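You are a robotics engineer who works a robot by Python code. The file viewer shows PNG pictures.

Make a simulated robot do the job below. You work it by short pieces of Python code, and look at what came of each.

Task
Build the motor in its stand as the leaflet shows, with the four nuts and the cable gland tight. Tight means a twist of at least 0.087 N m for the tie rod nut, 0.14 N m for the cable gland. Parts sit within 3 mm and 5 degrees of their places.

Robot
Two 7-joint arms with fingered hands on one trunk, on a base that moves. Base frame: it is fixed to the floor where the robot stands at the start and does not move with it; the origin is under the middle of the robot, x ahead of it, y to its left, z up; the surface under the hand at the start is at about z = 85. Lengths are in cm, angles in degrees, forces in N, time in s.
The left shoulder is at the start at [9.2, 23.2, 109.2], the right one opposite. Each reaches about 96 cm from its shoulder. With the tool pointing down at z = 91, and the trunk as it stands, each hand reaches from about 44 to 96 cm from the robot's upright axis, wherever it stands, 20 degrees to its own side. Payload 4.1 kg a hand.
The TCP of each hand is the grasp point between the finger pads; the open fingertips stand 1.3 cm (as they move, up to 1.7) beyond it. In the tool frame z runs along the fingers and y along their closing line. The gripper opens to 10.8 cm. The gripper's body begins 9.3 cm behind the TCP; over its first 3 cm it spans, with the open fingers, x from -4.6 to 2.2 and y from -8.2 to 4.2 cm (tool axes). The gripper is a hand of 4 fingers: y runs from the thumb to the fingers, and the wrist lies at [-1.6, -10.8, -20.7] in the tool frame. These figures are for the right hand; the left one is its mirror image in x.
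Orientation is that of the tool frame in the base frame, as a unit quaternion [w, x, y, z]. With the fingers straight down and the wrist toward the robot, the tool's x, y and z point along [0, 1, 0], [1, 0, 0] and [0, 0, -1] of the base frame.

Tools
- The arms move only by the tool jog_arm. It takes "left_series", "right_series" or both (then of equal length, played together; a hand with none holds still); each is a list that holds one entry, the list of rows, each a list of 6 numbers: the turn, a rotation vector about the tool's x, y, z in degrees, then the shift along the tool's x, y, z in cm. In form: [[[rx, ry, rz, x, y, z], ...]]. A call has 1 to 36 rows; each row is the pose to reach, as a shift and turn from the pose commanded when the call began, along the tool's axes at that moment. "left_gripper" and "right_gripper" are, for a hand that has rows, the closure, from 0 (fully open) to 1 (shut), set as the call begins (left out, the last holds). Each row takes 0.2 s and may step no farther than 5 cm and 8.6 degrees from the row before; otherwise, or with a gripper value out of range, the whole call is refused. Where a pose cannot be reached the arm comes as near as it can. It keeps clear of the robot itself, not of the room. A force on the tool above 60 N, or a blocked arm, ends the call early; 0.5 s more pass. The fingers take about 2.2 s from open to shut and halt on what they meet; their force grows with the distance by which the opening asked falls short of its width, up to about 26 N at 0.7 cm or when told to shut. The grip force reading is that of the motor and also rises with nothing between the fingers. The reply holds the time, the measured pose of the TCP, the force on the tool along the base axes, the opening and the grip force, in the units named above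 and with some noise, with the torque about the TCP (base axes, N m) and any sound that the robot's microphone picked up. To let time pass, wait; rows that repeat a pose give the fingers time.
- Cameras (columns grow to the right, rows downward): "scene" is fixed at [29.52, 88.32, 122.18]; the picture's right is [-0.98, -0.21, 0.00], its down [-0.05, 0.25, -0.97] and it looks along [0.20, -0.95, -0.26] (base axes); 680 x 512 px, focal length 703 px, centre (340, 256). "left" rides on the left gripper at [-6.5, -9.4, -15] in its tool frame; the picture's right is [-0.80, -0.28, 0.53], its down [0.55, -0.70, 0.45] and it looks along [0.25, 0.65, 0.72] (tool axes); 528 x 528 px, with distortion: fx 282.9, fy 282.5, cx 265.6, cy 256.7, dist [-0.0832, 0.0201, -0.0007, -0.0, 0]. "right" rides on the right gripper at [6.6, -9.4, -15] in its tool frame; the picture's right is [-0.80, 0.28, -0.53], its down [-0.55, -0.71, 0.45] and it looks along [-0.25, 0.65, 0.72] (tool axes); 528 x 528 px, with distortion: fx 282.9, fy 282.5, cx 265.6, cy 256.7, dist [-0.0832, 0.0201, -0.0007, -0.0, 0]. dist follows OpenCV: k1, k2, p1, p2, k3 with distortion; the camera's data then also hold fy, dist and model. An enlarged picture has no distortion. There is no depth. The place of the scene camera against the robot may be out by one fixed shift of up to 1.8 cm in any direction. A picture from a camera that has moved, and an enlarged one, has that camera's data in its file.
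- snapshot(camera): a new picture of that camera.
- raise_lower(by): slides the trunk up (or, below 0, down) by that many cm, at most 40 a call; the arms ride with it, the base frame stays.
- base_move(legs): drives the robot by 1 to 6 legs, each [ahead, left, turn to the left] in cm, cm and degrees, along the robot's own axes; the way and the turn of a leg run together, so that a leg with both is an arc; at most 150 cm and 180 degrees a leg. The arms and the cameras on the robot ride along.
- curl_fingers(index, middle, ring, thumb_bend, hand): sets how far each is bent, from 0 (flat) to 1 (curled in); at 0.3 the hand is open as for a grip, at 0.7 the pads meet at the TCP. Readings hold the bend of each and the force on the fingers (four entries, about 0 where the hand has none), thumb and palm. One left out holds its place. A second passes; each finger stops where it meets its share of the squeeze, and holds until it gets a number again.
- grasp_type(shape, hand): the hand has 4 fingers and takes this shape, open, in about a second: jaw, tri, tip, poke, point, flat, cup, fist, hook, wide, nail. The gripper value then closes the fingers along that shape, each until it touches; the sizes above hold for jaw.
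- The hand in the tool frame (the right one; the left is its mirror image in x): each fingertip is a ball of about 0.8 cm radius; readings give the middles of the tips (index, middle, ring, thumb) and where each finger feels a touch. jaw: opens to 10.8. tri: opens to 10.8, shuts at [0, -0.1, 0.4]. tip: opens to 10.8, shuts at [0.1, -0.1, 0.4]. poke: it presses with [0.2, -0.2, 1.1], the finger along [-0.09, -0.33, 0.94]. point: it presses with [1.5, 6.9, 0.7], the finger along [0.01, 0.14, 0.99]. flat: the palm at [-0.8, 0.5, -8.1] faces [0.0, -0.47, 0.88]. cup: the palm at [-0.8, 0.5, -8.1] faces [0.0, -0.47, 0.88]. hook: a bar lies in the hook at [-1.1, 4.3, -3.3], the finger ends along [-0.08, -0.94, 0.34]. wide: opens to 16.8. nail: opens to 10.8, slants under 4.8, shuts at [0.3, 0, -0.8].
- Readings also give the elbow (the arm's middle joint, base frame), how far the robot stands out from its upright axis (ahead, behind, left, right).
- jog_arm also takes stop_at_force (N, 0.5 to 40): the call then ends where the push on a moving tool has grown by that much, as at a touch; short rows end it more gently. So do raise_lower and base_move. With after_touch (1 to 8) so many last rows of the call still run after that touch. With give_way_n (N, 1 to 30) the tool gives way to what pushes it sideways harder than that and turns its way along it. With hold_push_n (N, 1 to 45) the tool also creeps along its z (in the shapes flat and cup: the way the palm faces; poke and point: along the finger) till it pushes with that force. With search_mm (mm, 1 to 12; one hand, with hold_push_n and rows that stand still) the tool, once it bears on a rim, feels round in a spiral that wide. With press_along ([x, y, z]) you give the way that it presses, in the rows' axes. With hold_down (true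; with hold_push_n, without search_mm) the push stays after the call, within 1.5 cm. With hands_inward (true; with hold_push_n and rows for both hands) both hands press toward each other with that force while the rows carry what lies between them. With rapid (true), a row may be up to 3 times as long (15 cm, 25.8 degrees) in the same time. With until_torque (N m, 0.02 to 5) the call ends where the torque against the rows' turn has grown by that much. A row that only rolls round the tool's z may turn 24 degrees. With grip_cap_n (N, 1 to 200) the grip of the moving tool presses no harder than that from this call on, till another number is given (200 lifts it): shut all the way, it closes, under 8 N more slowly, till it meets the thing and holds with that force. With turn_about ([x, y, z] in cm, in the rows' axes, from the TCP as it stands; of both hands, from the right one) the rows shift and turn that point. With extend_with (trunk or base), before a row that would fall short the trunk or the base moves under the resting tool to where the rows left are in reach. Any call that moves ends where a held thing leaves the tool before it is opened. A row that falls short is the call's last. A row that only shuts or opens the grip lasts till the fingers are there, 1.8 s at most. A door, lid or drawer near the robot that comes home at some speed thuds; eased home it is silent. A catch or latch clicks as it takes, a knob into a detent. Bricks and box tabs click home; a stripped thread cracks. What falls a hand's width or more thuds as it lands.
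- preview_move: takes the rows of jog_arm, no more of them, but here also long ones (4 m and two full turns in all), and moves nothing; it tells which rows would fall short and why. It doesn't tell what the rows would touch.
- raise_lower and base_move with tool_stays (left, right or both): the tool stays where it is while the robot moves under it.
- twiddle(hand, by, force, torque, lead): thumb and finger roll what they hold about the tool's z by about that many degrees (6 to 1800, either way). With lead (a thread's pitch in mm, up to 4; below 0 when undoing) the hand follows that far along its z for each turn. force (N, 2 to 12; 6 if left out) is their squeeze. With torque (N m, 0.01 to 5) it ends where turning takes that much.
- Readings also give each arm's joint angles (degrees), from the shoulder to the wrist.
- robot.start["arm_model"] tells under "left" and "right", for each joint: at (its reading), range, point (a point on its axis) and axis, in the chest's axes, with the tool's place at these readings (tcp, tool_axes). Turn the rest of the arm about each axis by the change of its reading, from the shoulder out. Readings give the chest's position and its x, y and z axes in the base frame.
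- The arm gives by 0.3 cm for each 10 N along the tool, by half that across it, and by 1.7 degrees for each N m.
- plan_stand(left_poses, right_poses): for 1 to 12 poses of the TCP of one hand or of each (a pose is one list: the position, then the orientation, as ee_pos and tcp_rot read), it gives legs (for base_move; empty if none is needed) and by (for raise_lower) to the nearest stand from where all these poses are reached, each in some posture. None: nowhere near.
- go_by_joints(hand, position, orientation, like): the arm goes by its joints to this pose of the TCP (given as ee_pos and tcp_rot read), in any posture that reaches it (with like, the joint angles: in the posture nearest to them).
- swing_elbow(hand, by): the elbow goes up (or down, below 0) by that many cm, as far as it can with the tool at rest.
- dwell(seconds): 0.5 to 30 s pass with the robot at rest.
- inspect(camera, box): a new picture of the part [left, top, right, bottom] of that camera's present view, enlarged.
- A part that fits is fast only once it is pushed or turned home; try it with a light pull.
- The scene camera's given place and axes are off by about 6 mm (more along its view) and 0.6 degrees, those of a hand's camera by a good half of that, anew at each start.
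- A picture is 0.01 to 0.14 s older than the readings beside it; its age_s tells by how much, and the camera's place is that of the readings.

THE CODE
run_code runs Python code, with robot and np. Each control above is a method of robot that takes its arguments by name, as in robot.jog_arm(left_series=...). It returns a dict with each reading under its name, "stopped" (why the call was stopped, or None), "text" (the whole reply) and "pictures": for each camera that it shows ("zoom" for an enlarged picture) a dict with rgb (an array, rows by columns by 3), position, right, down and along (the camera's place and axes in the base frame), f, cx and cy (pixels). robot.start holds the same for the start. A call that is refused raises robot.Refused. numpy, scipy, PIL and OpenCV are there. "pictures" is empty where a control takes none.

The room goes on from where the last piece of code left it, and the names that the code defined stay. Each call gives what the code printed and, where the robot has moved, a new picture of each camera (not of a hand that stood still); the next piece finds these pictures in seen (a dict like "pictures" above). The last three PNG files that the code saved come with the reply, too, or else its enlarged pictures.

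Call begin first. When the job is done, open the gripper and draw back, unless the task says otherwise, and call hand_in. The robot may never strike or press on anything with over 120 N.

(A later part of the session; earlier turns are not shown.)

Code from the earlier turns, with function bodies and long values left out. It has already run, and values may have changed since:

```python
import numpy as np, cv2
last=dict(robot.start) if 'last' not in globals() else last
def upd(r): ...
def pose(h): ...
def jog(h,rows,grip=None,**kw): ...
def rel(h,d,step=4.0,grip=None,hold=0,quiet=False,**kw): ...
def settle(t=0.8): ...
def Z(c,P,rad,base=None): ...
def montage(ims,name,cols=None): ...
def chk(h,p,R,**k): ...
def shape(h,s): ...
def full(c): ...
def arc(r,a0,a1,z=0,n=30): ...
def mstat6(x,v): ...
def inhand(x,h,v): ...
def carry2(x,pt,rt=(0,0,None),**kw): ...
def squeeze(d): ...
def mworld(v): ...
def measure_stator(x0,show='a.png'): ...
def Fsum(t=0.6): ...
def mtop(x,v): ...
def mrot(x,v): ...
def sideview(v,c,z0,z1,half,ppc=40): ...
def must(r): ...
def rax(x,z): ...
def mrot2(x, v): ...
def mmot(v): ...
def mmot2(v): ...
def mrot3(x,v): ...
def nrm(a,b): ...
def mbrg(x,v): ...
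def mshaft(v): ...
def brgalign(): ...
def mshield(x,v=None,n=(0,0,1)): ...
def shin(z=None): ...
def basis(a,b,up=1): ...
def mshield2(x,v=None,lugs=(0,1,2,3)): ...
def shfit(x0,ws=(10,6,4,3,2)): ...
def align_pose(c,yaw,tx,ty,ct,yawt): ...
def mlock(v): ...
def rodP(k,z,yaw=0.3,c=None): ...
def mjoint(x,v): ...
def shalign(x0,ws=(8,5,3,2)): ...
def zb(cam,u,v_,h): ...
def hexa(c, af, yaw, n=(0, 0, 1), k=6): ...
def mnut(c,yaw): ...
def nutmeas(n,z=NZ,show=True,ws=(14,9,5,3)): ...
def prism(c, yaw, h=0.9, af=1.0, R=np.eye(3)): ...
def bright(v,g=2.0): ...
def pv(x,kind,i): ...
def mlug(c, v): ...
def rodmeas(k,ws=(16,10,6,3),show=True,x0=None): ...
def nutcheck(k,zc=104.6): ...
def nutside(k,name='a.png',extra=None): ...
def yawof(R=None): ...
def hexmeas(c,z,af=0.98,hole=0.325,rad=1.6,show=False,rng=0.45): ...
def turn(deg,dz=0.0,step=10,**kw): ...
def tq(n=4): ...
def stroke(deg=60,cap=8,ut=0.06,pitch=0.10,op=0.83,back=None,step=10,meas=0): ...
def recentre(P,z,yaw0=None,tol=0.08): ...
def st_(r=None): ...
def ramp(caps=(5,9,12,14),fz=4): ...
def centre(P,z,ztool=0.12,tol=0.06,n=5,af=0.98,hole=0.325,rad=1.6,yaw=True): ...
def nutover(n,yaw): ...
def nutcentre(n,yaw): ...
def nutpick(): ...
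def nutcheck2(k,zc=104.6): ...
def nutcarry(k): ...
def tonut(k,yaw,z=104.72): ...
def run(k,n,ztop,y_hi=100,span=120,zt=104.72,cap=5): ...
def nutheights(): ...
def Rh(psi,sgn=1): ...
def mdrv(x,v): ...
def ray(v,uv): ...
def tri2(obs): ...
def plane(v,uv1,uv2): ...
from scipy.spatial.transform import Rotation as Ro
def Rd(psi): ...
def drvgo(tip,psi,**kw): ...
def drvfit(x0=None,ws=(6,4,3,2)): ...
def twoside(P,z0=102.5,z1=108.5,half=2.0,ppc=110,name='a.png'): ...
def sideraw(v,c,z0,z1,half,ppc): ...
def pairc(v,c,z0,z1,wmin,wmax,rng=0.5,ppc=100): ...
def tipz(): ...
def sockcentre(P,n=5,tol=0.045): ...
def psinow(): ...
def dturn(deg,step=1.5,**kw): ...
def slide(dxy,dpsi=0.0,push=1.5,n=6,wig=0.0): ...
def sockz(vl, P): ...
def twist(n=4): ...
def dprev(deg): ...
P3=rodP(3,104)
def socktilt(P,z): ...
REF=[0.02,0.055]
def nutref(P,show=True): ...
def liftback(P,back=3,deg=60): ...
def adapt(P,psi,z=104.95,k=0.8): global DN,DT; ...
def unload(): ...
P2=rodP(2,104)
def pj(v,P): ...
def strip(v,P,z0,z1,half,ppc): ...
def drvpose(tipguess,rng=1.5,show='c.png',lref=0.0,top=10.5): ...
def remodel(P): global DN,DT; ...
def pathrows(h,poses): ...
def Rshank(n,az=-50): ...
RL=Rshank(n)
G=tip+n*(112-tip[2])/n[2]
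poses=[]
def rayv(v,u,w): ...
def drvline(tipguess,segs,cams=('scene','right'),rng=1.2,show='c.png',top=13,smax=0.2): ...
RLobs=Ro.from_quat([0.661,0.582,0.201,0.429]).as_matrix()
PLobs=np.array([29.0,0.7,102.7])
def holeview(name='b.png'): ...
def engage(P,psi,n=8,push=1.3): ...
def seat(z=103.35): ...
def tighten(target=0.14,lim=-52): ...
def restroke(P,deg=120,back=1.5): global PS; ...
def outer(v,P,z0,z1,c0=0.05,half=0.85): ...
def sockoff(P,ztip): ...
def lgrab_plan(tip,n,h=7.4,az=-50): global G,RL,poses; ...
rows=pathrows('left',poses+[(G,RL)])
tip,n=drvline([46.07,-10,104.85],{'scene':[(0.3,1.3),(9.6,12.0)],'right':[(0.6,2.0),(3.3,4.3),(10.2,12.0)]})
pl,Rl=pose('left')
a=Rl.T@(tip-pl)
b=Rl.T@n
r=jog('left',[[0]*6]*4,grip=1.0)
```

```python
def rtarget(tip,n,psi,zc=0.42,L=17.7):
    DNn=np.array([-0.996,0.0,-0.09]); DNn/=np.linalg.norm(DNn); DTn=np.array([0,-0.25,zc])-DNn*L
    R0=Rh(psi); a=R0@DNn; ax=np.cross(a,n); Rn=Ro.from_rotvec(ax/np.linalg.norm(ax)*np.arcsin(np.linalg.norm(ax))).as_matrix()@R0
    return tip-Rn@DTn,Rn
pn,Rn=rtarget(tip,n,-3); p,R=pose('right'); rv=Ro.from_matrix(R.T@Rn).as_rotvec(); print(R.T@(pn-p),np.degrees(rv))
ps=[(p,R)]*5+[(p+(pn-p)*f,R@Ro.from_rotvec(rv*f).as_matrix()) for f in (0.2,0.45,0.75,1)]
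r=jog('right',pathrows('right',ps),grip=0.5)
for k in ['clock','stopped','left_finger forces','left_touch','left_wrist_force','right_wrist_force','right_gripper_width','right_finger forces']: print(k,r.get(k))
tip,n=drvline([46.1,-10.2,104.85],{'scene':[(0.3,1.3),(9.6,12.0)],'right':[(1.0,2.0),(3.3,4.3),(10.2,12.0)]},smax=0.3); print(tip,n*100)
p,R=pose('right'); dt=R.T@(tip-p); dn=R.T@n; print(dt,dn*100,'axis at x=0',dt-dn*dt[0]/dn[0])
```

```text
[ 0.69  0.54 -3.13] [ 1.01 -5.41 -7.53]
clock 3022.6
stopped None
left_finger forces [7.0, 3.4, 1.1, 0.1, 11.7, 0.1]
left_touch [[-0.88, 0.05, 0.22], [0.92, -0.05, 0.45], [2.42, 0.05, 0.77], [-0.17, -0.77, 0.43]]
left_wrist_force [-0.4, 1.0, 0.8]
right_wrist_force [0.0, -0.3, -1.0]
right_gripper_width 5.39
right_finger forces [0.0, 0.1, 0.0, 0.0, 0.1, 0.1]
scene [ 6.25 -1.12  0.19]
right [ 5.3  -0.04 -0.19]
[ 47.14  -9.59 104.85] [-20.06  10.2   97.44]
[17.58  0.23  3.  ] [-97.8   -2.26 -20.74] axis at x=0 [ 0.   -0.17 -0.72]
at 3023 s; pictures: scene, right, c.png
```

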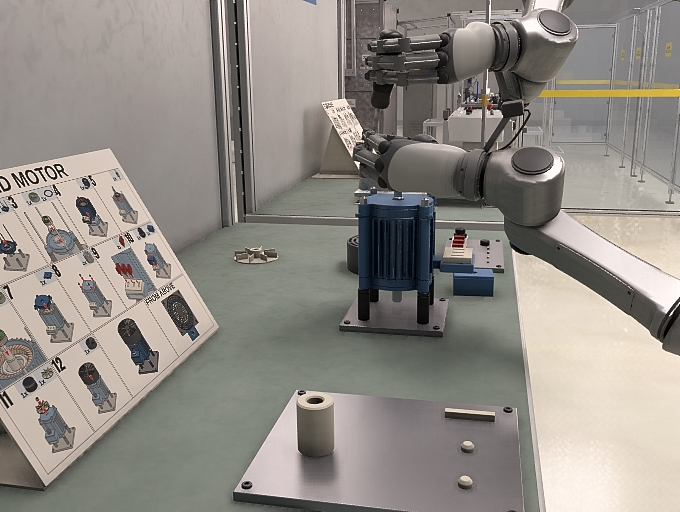

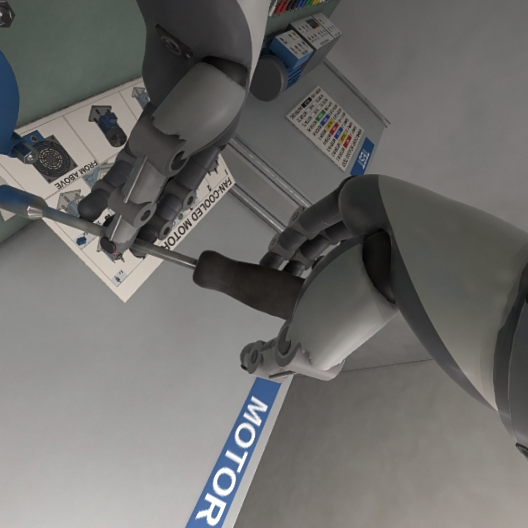

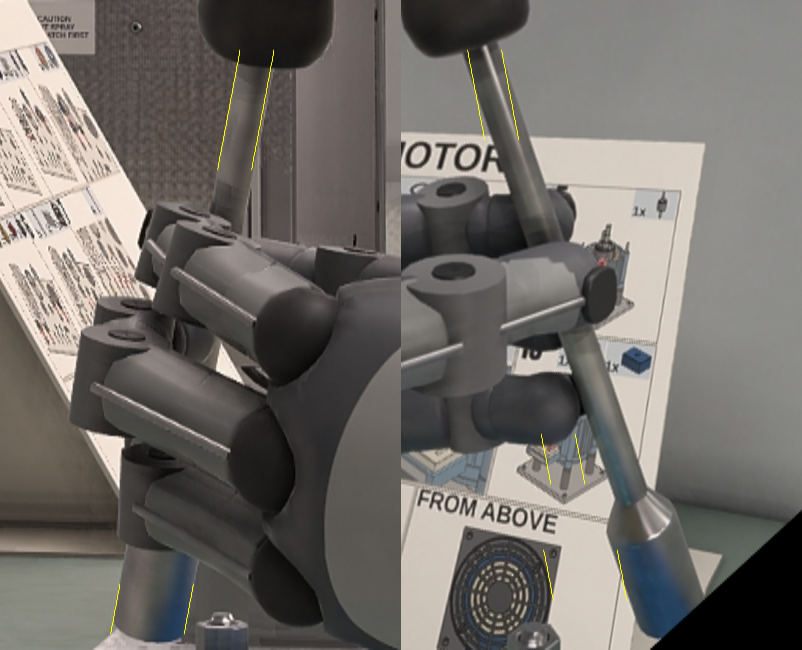

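```python
tip,n=drvline([47.1,-10.9,104.85],{'scene':[(0.3,1.3),(9.6,11.4)],'right':[(1.0,2.0),(3.3,4.3),(9.8,11.8)]},smax=0.4,rng=1.5); print(tip,n*100)
p,R=pose('right'); dt=R.T@(tip-p); dn=R.T@n; print(dt,dn*100,'axis at x=0',dt-dn*dt[0]/dn[0],'x=-2.8',dt-dn*(dt[0]+2.8)/dn[0])
print(last['right_fingertips'],last.get('right_touch'),last['left_fingertips'])
v1=Z('scene',p+[0,0,-1],8); v2=Z('left',p,8); v3=Z('right',p+R@np.array([0,0,-1.]),7)
montage([v1['rgb'],v2['rgb'],v3['rgb']],'b.png',3)
```

```text
scene [ 6.64 -0.24  0.19]
right [ 5.2   0.56 -0.35]
[ 47.41 -11.36 104.85] [-21.68  24.74  94.43]
[17.77 -1.51  3.39] [-96.44  12.39 -23.35] axis at x=0 [ 0.    0.78 -0.91] x=-2.8 [-2.8   1.14 -1.59]
[[0.85, 3.43, 0.54], [-1.04, 3.33, 0.45], [-2.82, 3.48, 0.01], [-0.3, -3.5, 0.3]] [[1.13, 1.59, -2.21], None, None, [0.38, -1.24, -2.16]] [[-1.11, 0.56, 0.43], [0.88, 0.65, 0.31], [2.68, 0.19, 0.0], [0.03, -1.21, 0.32]]
at 3023 s; pictures: c.png, b.png
```

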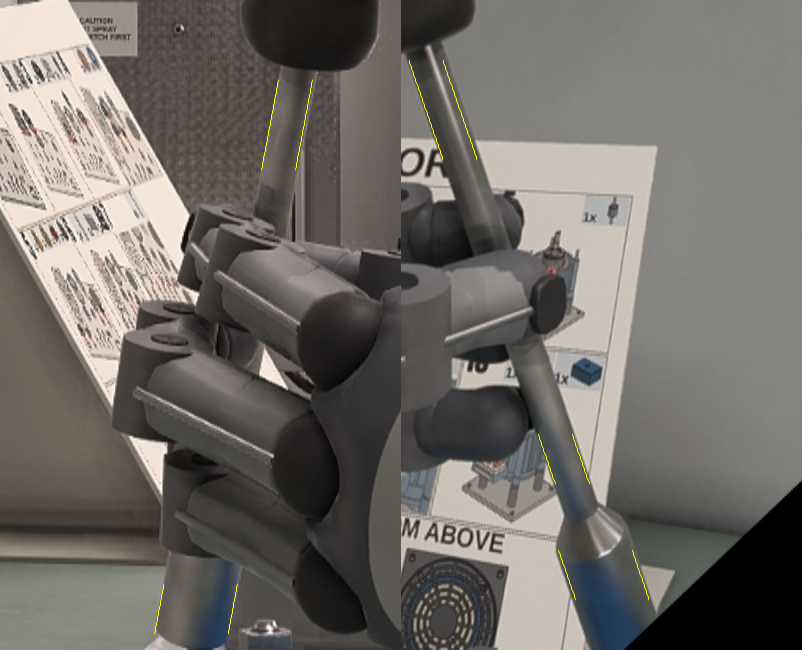

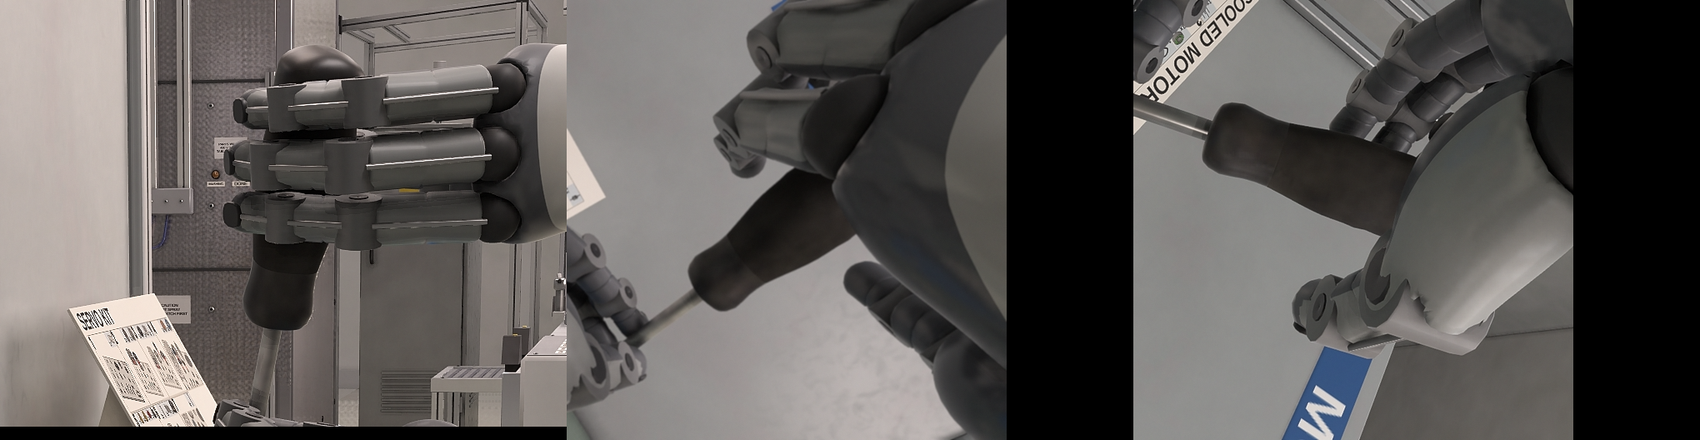

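```python
piv=tip+n*7.6; hdir=np.r_[n[:2]/np.linalg.norm(n[:2]),0]; Q=Ro.from_rotvec(np.cross([0,0,1],hdir)*np.radians(3)).as_matrix()
n2=Q@n; tip2=piv-n2*7.6+np.array([0,0,-0.1])
pn,Rn=rtarget(tip2,n2,18,zc=0.15,L=17.5); p,R=pose('right'); rv=Ro.from_matrix(R.T@Rn).as_rotvec(); print(pn,R.T@(pn-p),np.degrees(rv),np.degrees(np.linalg.norm(rv)))
N=int(np.ceil(np.degrees(np.linalg.norm(rv))/8.4))
ps=[(p+(pn-p)*(i+1)/N,R@Ro.from_rotvec(rv*(i+1)/N).as_matrix()) for i in range(N)]; ps+=[ps[-1]]*4
rows=pathrows('right',ps); print(robot.preview_move(right_series=[rows])['text'][:150])
r=jog('right',rows,grip=1.0,grip_cap_n=14)
for k in ['clock','stopped','left_finger forces','left_touch','left_wrist_force','right_wrist_force','right_gripper_width','right_finger forces','right_fingertips','right_touch']: print(k,r.get(k))
tip,n=drvline([47.5,-11.5,104.85],{'scene':[(0.3,1.3),(9.6,11.2)],'right':[(1.0,2.0),(3.3,4.3),(9.8,11.4)]},smax=0.5,rng=1.5); print(tip,n*100)
p,R=pose('right'); dt=R.T@(tip-p); dn=R.T@n; print(dt,dn*100,'axis at x=0',dt-dn*dt[0]/dn[0])
```

```text
[ 43.09  -6.48 121.  ] [ 1.22  1.21 -1.25] [-19.31  -8.74 -12.85] 24.784918456751612
every row is in reach
right fingertips at the last pose, as now bent (base frame): [[42.8, -3.6, 119.1], [42.3, -3.1, 120.8], [41.6, -2.5, 122.4], [44
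clock 3024.5
stopped None
left_finger forces [7.3, 3.5, 0.4, 0.1, 11.6, 0.0]
left_touch [[-0.88, 0.13, 0.35], [0.94, 0.04, 0.5], [2.23, -0.11, 0.75], [-0.07, -0.67, 0.42]]
left_wrist_force [-0.9, 0.1, 0.4]
right_wrist_force [0.4, -0.4, 0.0]
right_gripper_width 2.3
right_finger forces [6.6, 2.2, 3.7, 0.0, 12.9, 0.0]
right_fingertips [[0.85, 1.56, 0.42], [-0.96, 1.78, 0.29], [-2.82, 1.72, 0.09], [-0.14, -2.31, 0.29]]
right_touch [[0.87, 0.99, 0.33], [-0.95, 1.23, 0.32], [-2.76, 1.13, 0.24], [-0.19, -1.72, 0.31]]
scene [6.39 0.16 0.17]
right [ 5.98  0.49 -0.38]
[ 47.45 -12.25 104.85] [-20.61  28.32  93.67]
[17.76 -0.67  1.22] [-99.91  -1.36  -3.98] axis at x=0 [ 0.   -0.91  0.52]
at 3025 s; pictures: scene, right, c.png
```

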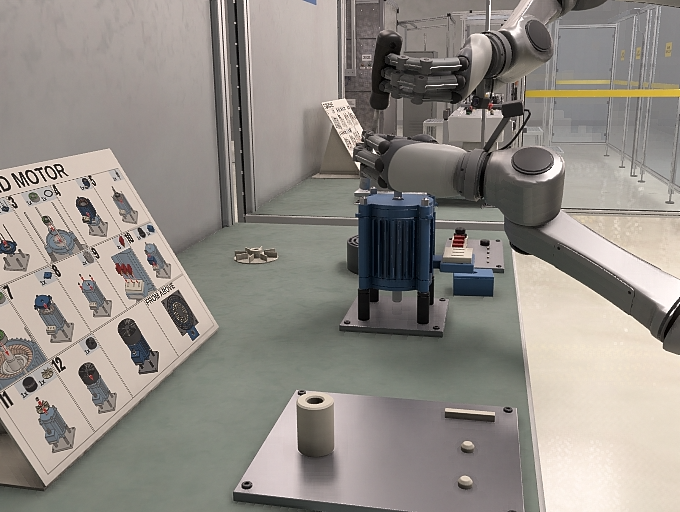

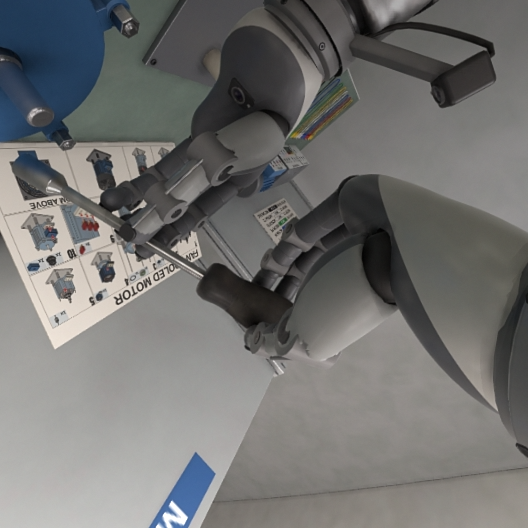

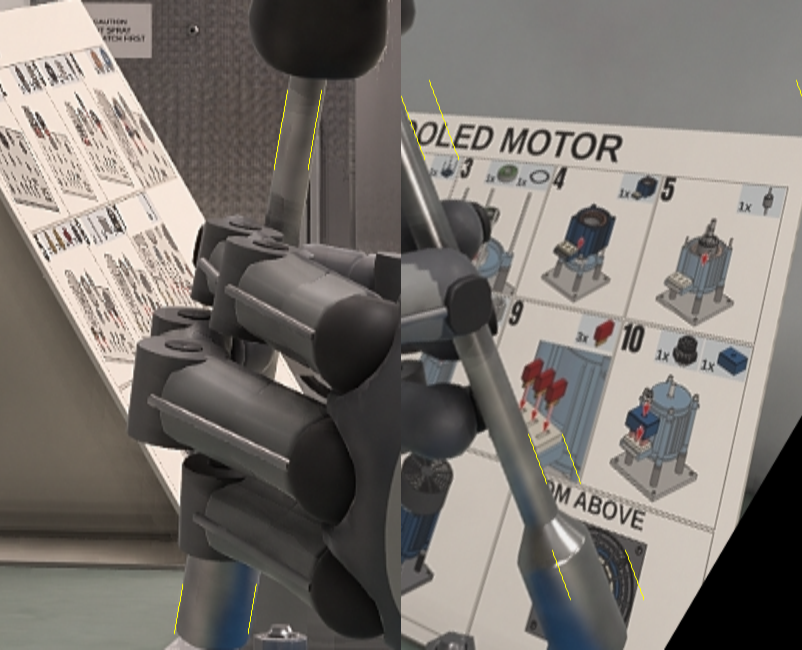

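```python
r=jog('left',[[0]*6]*4,grip=0.6); print(r['left_gripper_width'],r['right_touch'])
r=jog('left',pathrows('left',poses[::-1]+[(PLobs,RLobs)])); print(r['stopped'],r['left_ee_pos'])
shape('left','fist')
DN=np.array([-0.998,0.0,-0.05]); DN/=np.linalg.norm(DN); DT=np.array([0,-0.35,0.38])-DN*17.8
rel('right',[0,0,3.5],step=1.0,quiet=True)
p,R=pose('right'); print(p+R@DT)
drvgo([P3[0],P3[1],108.0],18,step=1.5,ang=5,quiet=True)
drvgo([P2[0],P2[1],108.0],60,step=1.5,ang=5,quiet=True)
drvgo([P2[0],P2[1],105.6],60,step=0.6,ang=5,quiet=True,stop_at_force=4); settle(0.5)
sockoff(P2,tipz()+0.15); remodel(P2); holeview()
for k in ['clock','right_gripper_width','right_finger forces','right_fingertips','right_touch']: print(k,last.get(k))
```

```text
4.31 [[0.81, 1.11, 0.33], [-0.9, 1.09, 0.4], [-2.67, 1.12, 0.17], [-0.16, -1.79, 0.33]]
None [29.16, 0.76, 102.5]
[ 47.19 -11.89 108.27]
scene 0.28-0.02 left 0.27-0.12 (1.14) [-0.25 -0.02] tipz 105.80
scene [ 6.16 -0.7   0.01]
left [ 4.2   0.29 -0.04]
tip [ 38.91 -17.75 105.65] [-1.02  4.98 99.87] DT [17.79 -1.41  1.08] DN [-99.93   3.3   -1.45] axis at x=0 [ 0.   -0.82  0.82]
near azimuth 95.14901673403396 psi 60.243503360142824
clock 3040.8
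right_gripper_width 1.95
right_finger forces [8.4, 3.2, 2.4, 0.0, 14.2, 0.0]
right_fingertips [[0.85, 1.44, 0.42], [-1.01, 1.67, 0.44], [-2.67, 1.62, -0.02], [-0.08, -2.3, 0.42]]
right_touch [[0.83, 1.1, 0.42], [-0.82, 1.26, 0.43], [-2.71, 1.13, 0.14], [-0.23, -1.67, 0.47]]
at 3041 s; pictures: scene, right, left, a.png, c.png, b.png
```

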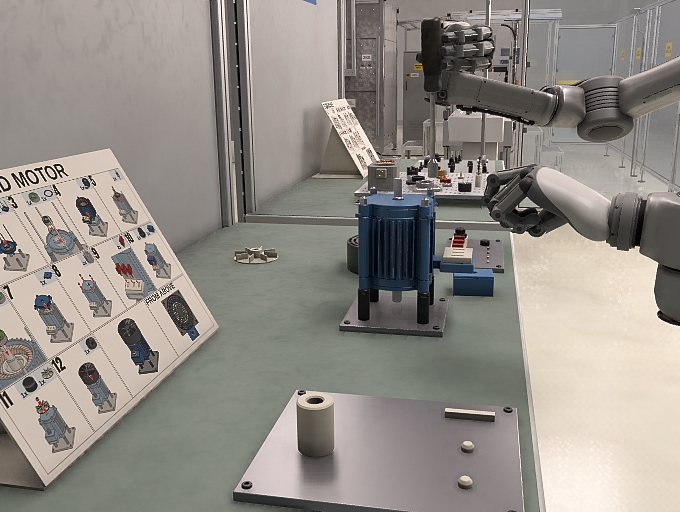

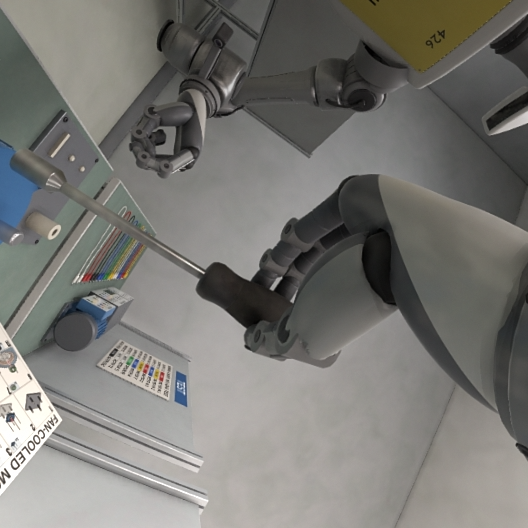

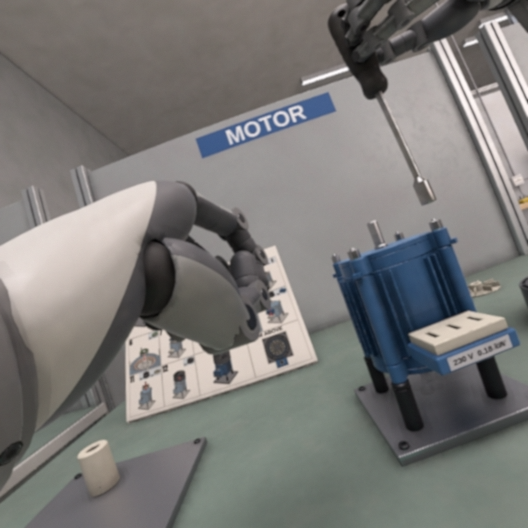

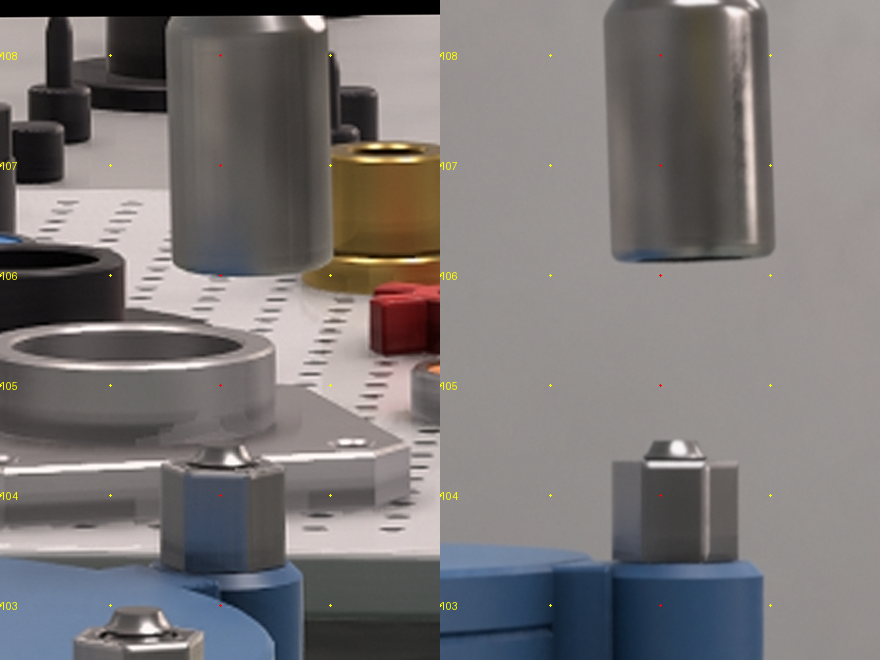

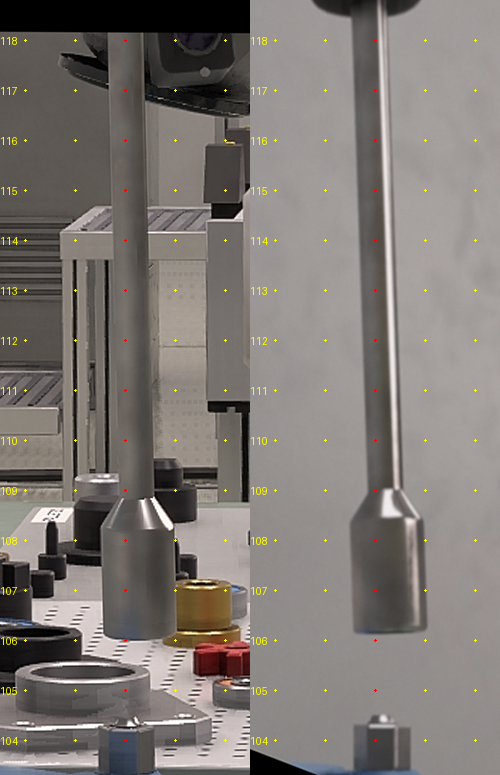

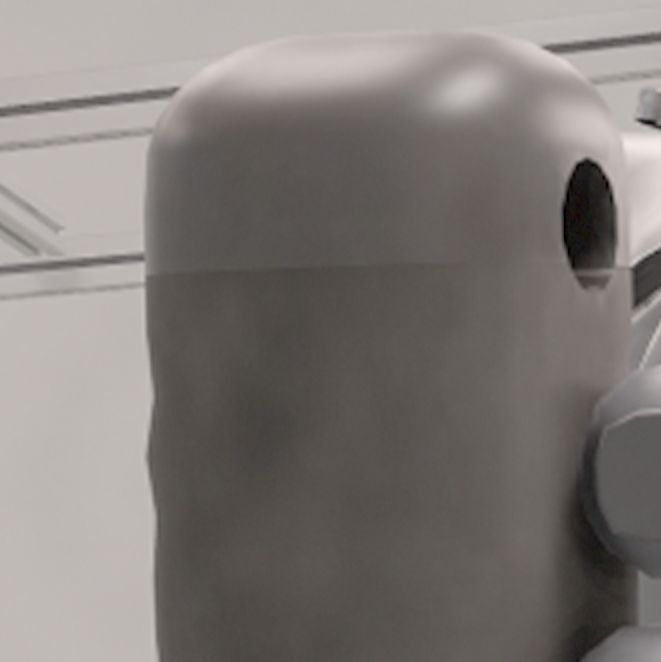

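```python
p,R=pose('right'); DN=np.array([-0.998,0.0,-0.05]); DN/=np.linalg.norm(DN); DT=np.array([0,-0.35,0.38])-DN*17.52
def remodel(P):
    global DT,DN
    p,R=pose('right'); g=p+R@DT; d=sockoff(P,g[2]+0.15)
    tip,n=drvpose([P[0]+d[0],P[1]+d[1],g[2]+0.15],lref=REF[1],rng=0.3); tip[2]-=0.15
    dt=R.T@(tip-p); dn=R.T@n; ax=dt-dn*dt[0]/dn[0]; print('tip',tip,n*100,'DT',dt,'DN',dn*100,'axis at x=0',ax)
    if abs(ax[1]+0.3)<0.4 and abs(ax[2]-0.3)<0.9: DT,DN=dt,dn
    else: print('NOT UPDATED')
    return ax
remodel(P2)
for ps in (84,24,-52):
    R=Rd(ps); chk('right',np.array([P2[0],P2[1],104])-R@DT,R)
```

```text
scene 0.27-0.02 left 0.26-0.12 (1.14) [-0.24 -0.01] tipz 106.08
scene [ 6.2   0.07 -0.03]
left [ 4.24  0.13 -0.04]
tip [ 37.84 -17.1  105.93] [ 2.59  2.65 99.93] DT [17.51 -0.16  1.1 ] DN [-99.98  -0.98  -1.68] axis at x=0 [ 0.   -0.33  0.8 ]
chk [ 37.72 -17.88 121.52] q [ 73.  50. -82.  61.   1.  95. -16.] e0.00 m20 minz 115.3 elbow [ 15. -51. 126.]
chk [ 37.26 -17.14 121.52] q [ 37.  53. -33. 108. -68.  21.  46.] e0.00 m36 minz 115.3 elbow [  2. -59. 112.]
chk [ 37.89 -16.28 121.52] q [ 39.   1. -40. 107. -50. -86. -39.] e0.00 m24 minz 115.3 elbow [  6. -28. 100.]
at 3041 s; pictures: a.png, c.png
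```

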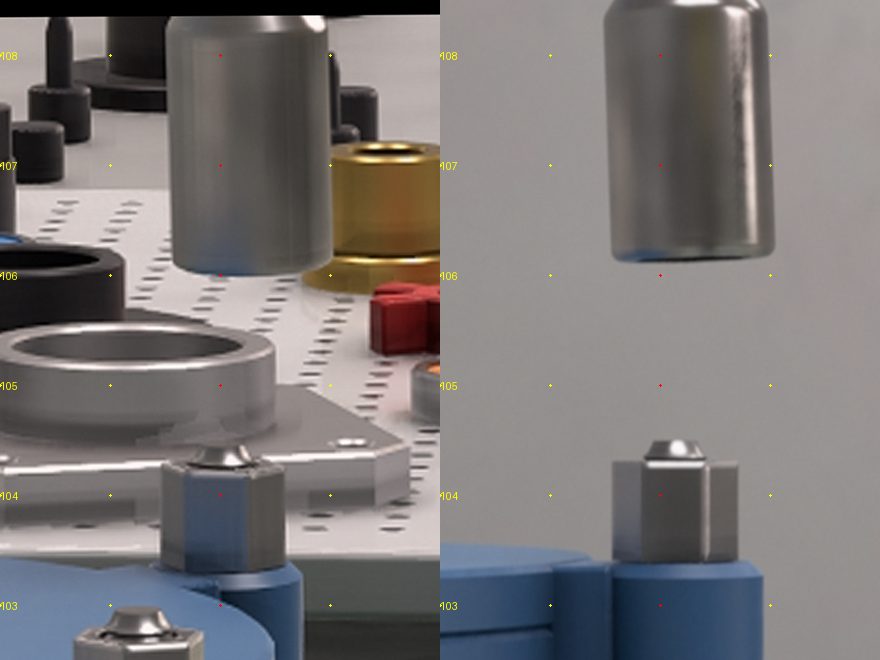

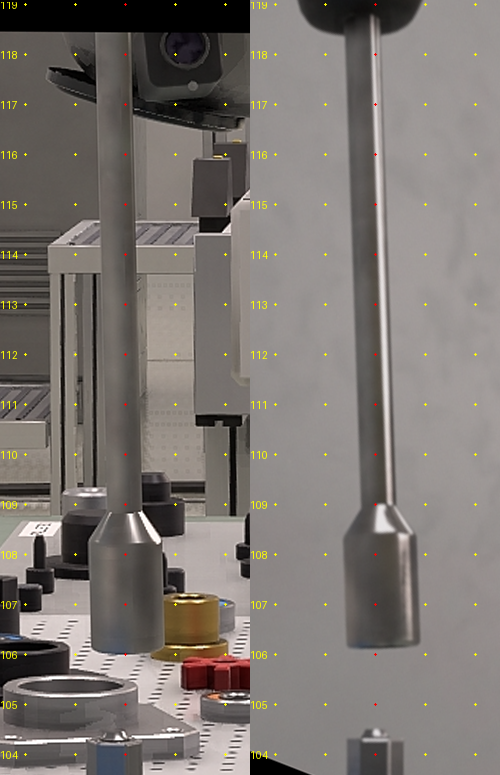

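```python
drvgo([P2[0],P2[1],104.75],84,ang=4,step=0.4,quiet=True); settle(0.5); print(last['right_joint angles'])
ok=engage(P2,84,n=6); print(ok,last['right_gripper_width'],last['right_finger forces'],last['right_fingertips'])
```

```text
[59.1, 38.4, -40.7, 55.7, -28.9, 101.4, 3.9]
scene -0.06-0.02 left 0.31-0.12 (1.15) [ 0.1  -0.27] tipz 104.86
   psi 83.9 tipz 104.44 [-0.6, -0.4, -0.6] None
scene 0.18-0.02 left 0.30-0.12 (1.14) [-0.15 -0.12] tipz 104.59
   psi 84.3 tipz 104.21 [0.1, 1.4, -1.7] None
scene 0.25-0.02 left 0.07-0.10 (1.14) [-0.25  0.18] tipz 104.36
too far off
False 2.06 [9.2, 3.3, 1.7, 0.0, 14.0, 0.1] [[0.79, 1.57, 0.44], [-1.01, 1.67, 0.44], [-2.69, 1.68, 0.07], [-0.08, -2.3, 0.42]]
at 3046 s; pictures: scene, right, a.png
```

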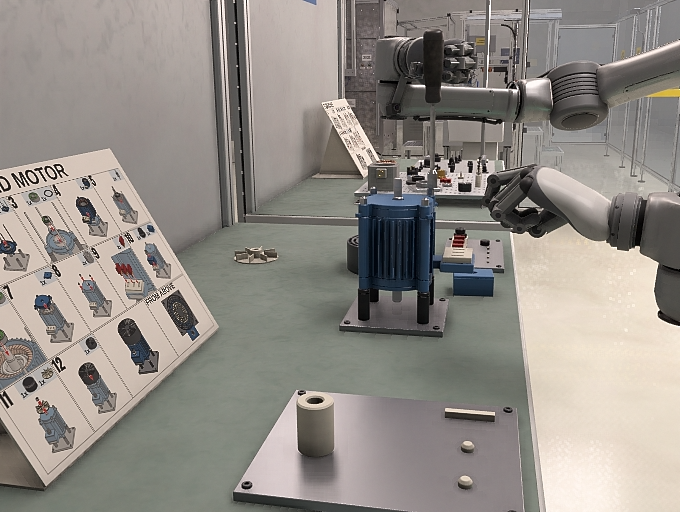

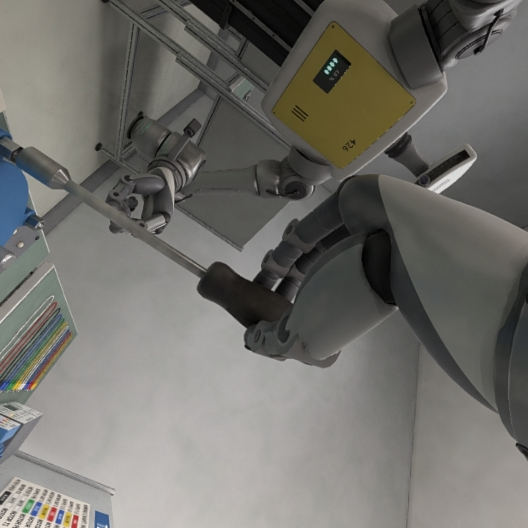

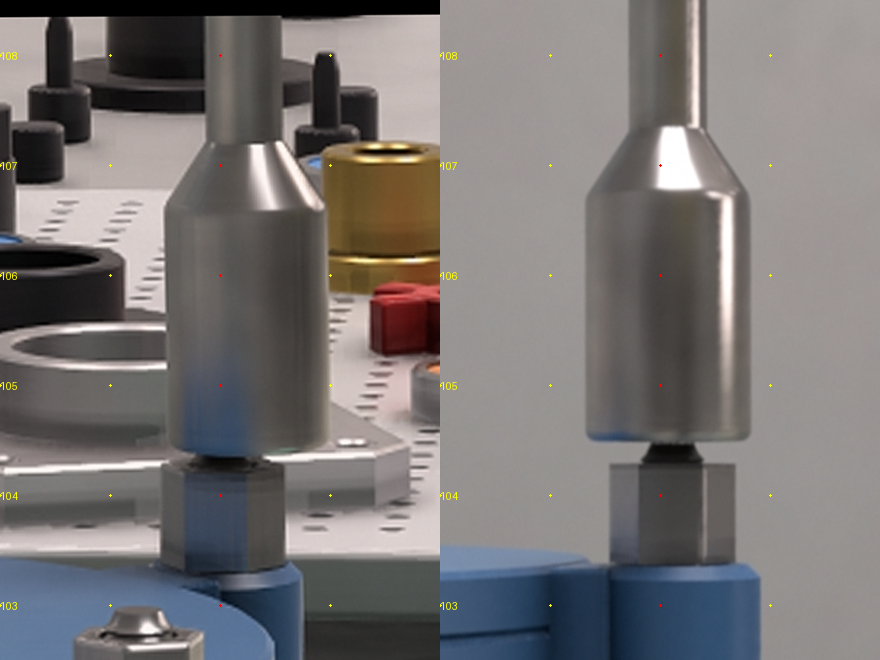

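```python
def engage(P,psi,n=8,push=1.3,wig=2.0):
    for i in range(n):
        z=tipz(); d=sockoff(P,z+0.15)
        if z<103.85: return True
        if np.linalg.norm(d)>0.45: print('too far off'); return False
        r=slide(-d*0.85,dpsi=psinow()-psi,wig=wig if np.linalg.norm(d)<0.06 else 0,push=push); print('   psi %.1f tipz %.2f'%(psinow(),tipz()),r['right_wrist_force'],r['stopped'])
    return tipz()<103.85
ok=engage(P2,84,n=6); print(ok,last['right_gripper_width'],last['right_finger forces'],last['right_fingertips'])
```

```text
scene 0.25-0.02 left 0.07-0.10 (1.14) [-0.25  0.18] tipz 104.36
   psi 84.1 tipz 103.94 [0.5, -0.6, 2.1] None
scene 0.06-0.02 left 0.16-0.13 (1.14) [-0.04 -0.01] tipz 104.09
   psi 83.8 tipz 104.02 [0.0, 0.1, 0.2] None
scene 0.04-0.02 left 0.17-0.12 (1.15) [-0.02 -0.05] tipz 104.17
   psi 84.1 tipz 104.06 [-0.3, -0.2, -0.2] None
scene -0.09-0.02 left 0.22-0.11 (1.14) [ 0.13 -0.19] tipz 104.21
   psi 84.1 tipz 104.07 [0.3, -1.1, 0.1] None
scene -0.09-0.02 left 0.22-0.13 (1.14) [ 0.12 -0.17] tipz 104.22
   psi 84.1 tipz 103.99 [-0.1, 0.8, 0.2] None
scene -0.09-0.02 left 0.20-0.12 (1.14) [ 0.12 -0.16] tipz 104.14
   psi 84.1 tipz 104.09 [-0.4, 0.5, 0.0] None
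False 1.68 [0.1, 0.0, 0.1, 0.0, 0.0, 0.0] [[0.68, 0.61, 0.21], [-1.0, 1.27, 0.33], [-2.82, 1.35, 0.02], [0.12, -0.94, 0.05]]
at 3057 s; pictures: scene, right, a.png
```

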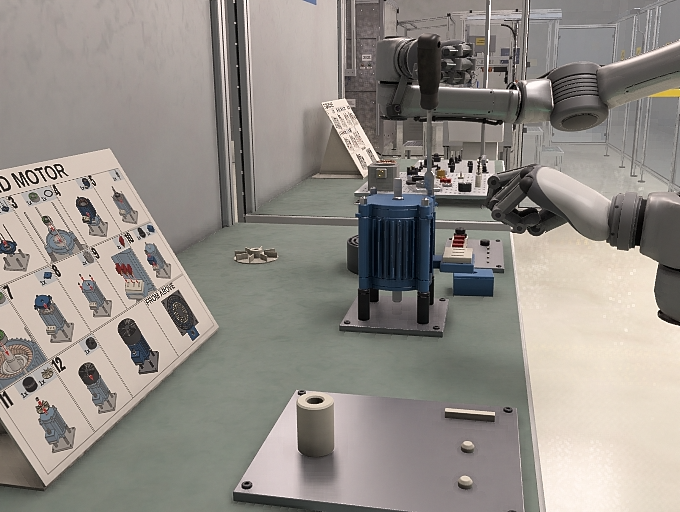

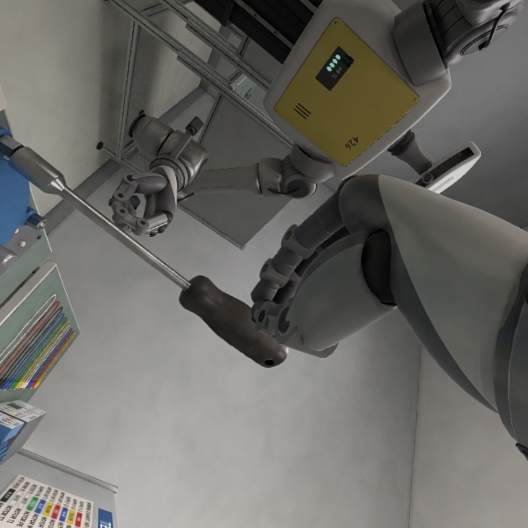

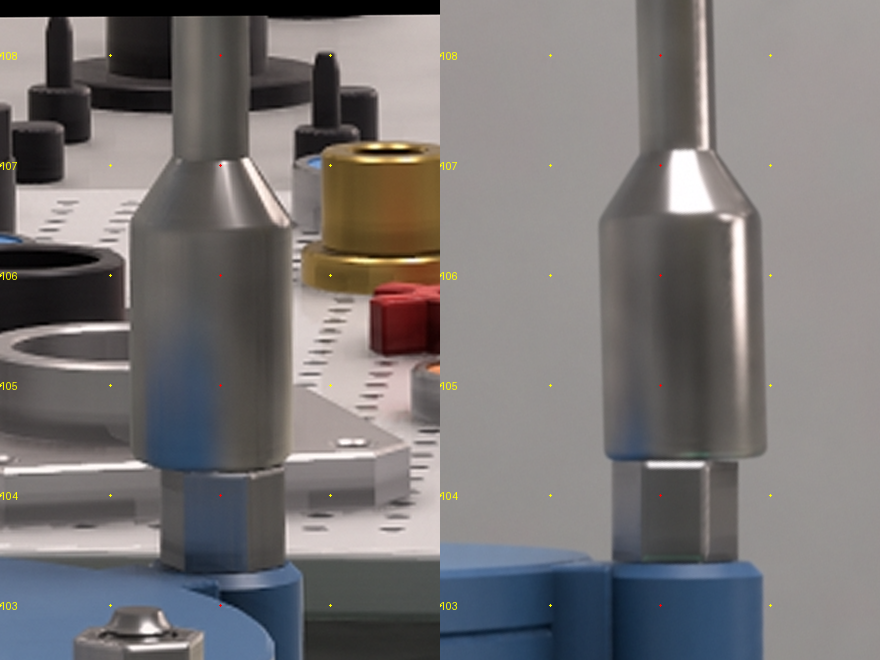

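```python
print(last['text'])
vs,vl=twoside(P2)
tip,n=drvpose([P2[0],P2[1],103.4],lref=REF[1],rng=0.4); print(tip,n*100)
p,R=pose('right'); dt=R.T@(tip-p); dn=R.T@n; print(dt,dn*100,'axis at x=0',dt-dn*dt[0]/dn[0])
print(vs.get('age_s'))
```

```text
clock: 3056.6
left_ee_pos: [29.3, 0.8, 102.62]
left_tcp_rot: [0.43, 0.661, 0.581, 0.202]
left_wrist_force: [0.5, 0.1, 0.9]
left_mean force: [-0.05, 0.21, -0.07]
left_torque: [0.0, 0.02, 0.01]
left_gripper_width: 0.01
left_grip_force: 0.1
left_shape: fist
left_bend: [0.78, 1.0, 1.0, 1.0]
left_finger forces: [0.0, 0.0, 0.1, 0.0, 0.1, 0.0]
left_fingertips: [[-0.87, 0.71, -2.1], [0.95, -0.85, -6.21], [2.65, -0.98, -6.74], [-0.79, 2.34, -3.34]]
left_joint angles: [16.0, 40.3, -56.3, 120.6, -56.8, -51.9, 102.4]
left_elbow: [-7.94, 37.94, 99.72]
right_ee_pos: [37.77, -17.35, 121.61]
right_tcp_rot: [0.522, -0.48, 0.528, 0.467]
right_wrist_force: [-0.4, 0.5, 0.0]
right_mean force: [-0.15, 0.19, -0.11]
right_torque: [-0.01, 0.02, 0.01]
right_gripper_width: 1.68
right_grip_force: 13.6
right_shape: jaw
right_bend: [0.71, 0.67, 0.66, 0.63]
right_finger forces: [0.1, 0.0, 0.1, 0.0, 0.0, 0.0]
right_fingertips: [[0.68, 0.61, 0.21], [-1.0, 1.27, 0.33], [-2.82, 1.35, 0.02], [0.12, -0.94, 0.05]]
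right_joint angles: [58.9, 37.8, -41.0, 55.6, -29.2, 100.9, 3.5]
right_elbow: [14.24, -47.66, 116.83]
right joints allow a turn about the tool's z of: [340.0, -180.0]
trunk travel left (down, up): [-79.2, 14.8]
robot x, y, heading: [-27.31, -8.0, 0.3]
stands out: [79.0, 28.9, 53.9, 47.7]
chest position: [-26.71, -8.14, 128.64]
chest axes: [[1.0, 0.0018, -0.004], [-0.0018, 1.0, 0.0001], [0.004, -0.0001, 1.0]]
stops so far: 1, the hardest at 72 N
scene [ 5.61 -0.4  -0.04]
left [ 1.17 -0.02  0.07]
[ 38.56 -17.19 103.4 ] [  4.5  -10.87  99.3 ]
[18.21 -0.63  0.58] [-99.05  -6.39 -12.2 ] axis at x=0 [ 0.   -1.8  -1.67]
0.043
at 3058 s; pictures: a.png, c.png
```

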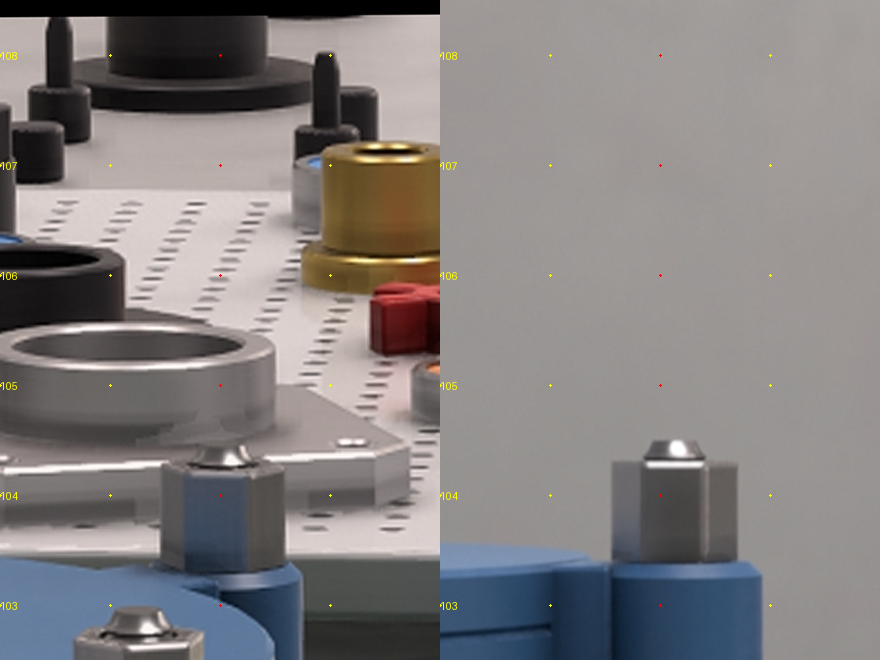

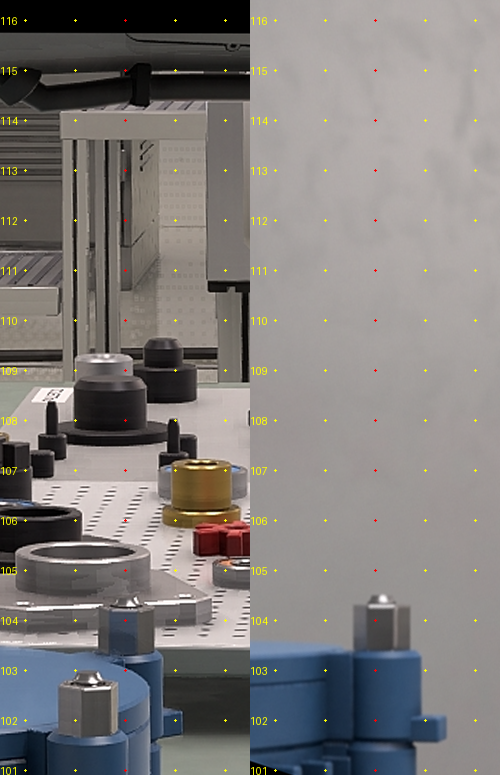

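```python
r=settle(1.0); print(r['text'][-400:])
a=full('scene'); b=full('left'); c=full('right')
from PIL import Image
Image.fromarray(a['rgb']).resize((1360,1024),Image.LANCZOS).save('a.png'); montage([b['rgb'],c['rgb']],'b.png',2)
```

```text
2, -0.28, 0.29]]
right_joint angles: [58.8, 37.8, -40.9, 55.8, -29.2, 100.8, 3.5]
right_elbow: [14.24, -47.66, 116.83]
trunk travel left (down, up): [-79.2, 14.8]
robot x, y, heading: [-27.31, -8.0, 0.3]
stands out: [79.0, 28.9, 53.9, 47.7]
chest position: [-26.72, -8.14, 128.64]
chest axes: [[1.0, 0.0018, -0.004], [-0.0018, 1.0, 0.0001], [0.004, -0.0001, 1.0]]
stops so far: 1, the hardest at 72 N
at 3059 s; pictures: scene, right, a.png, b.png
```

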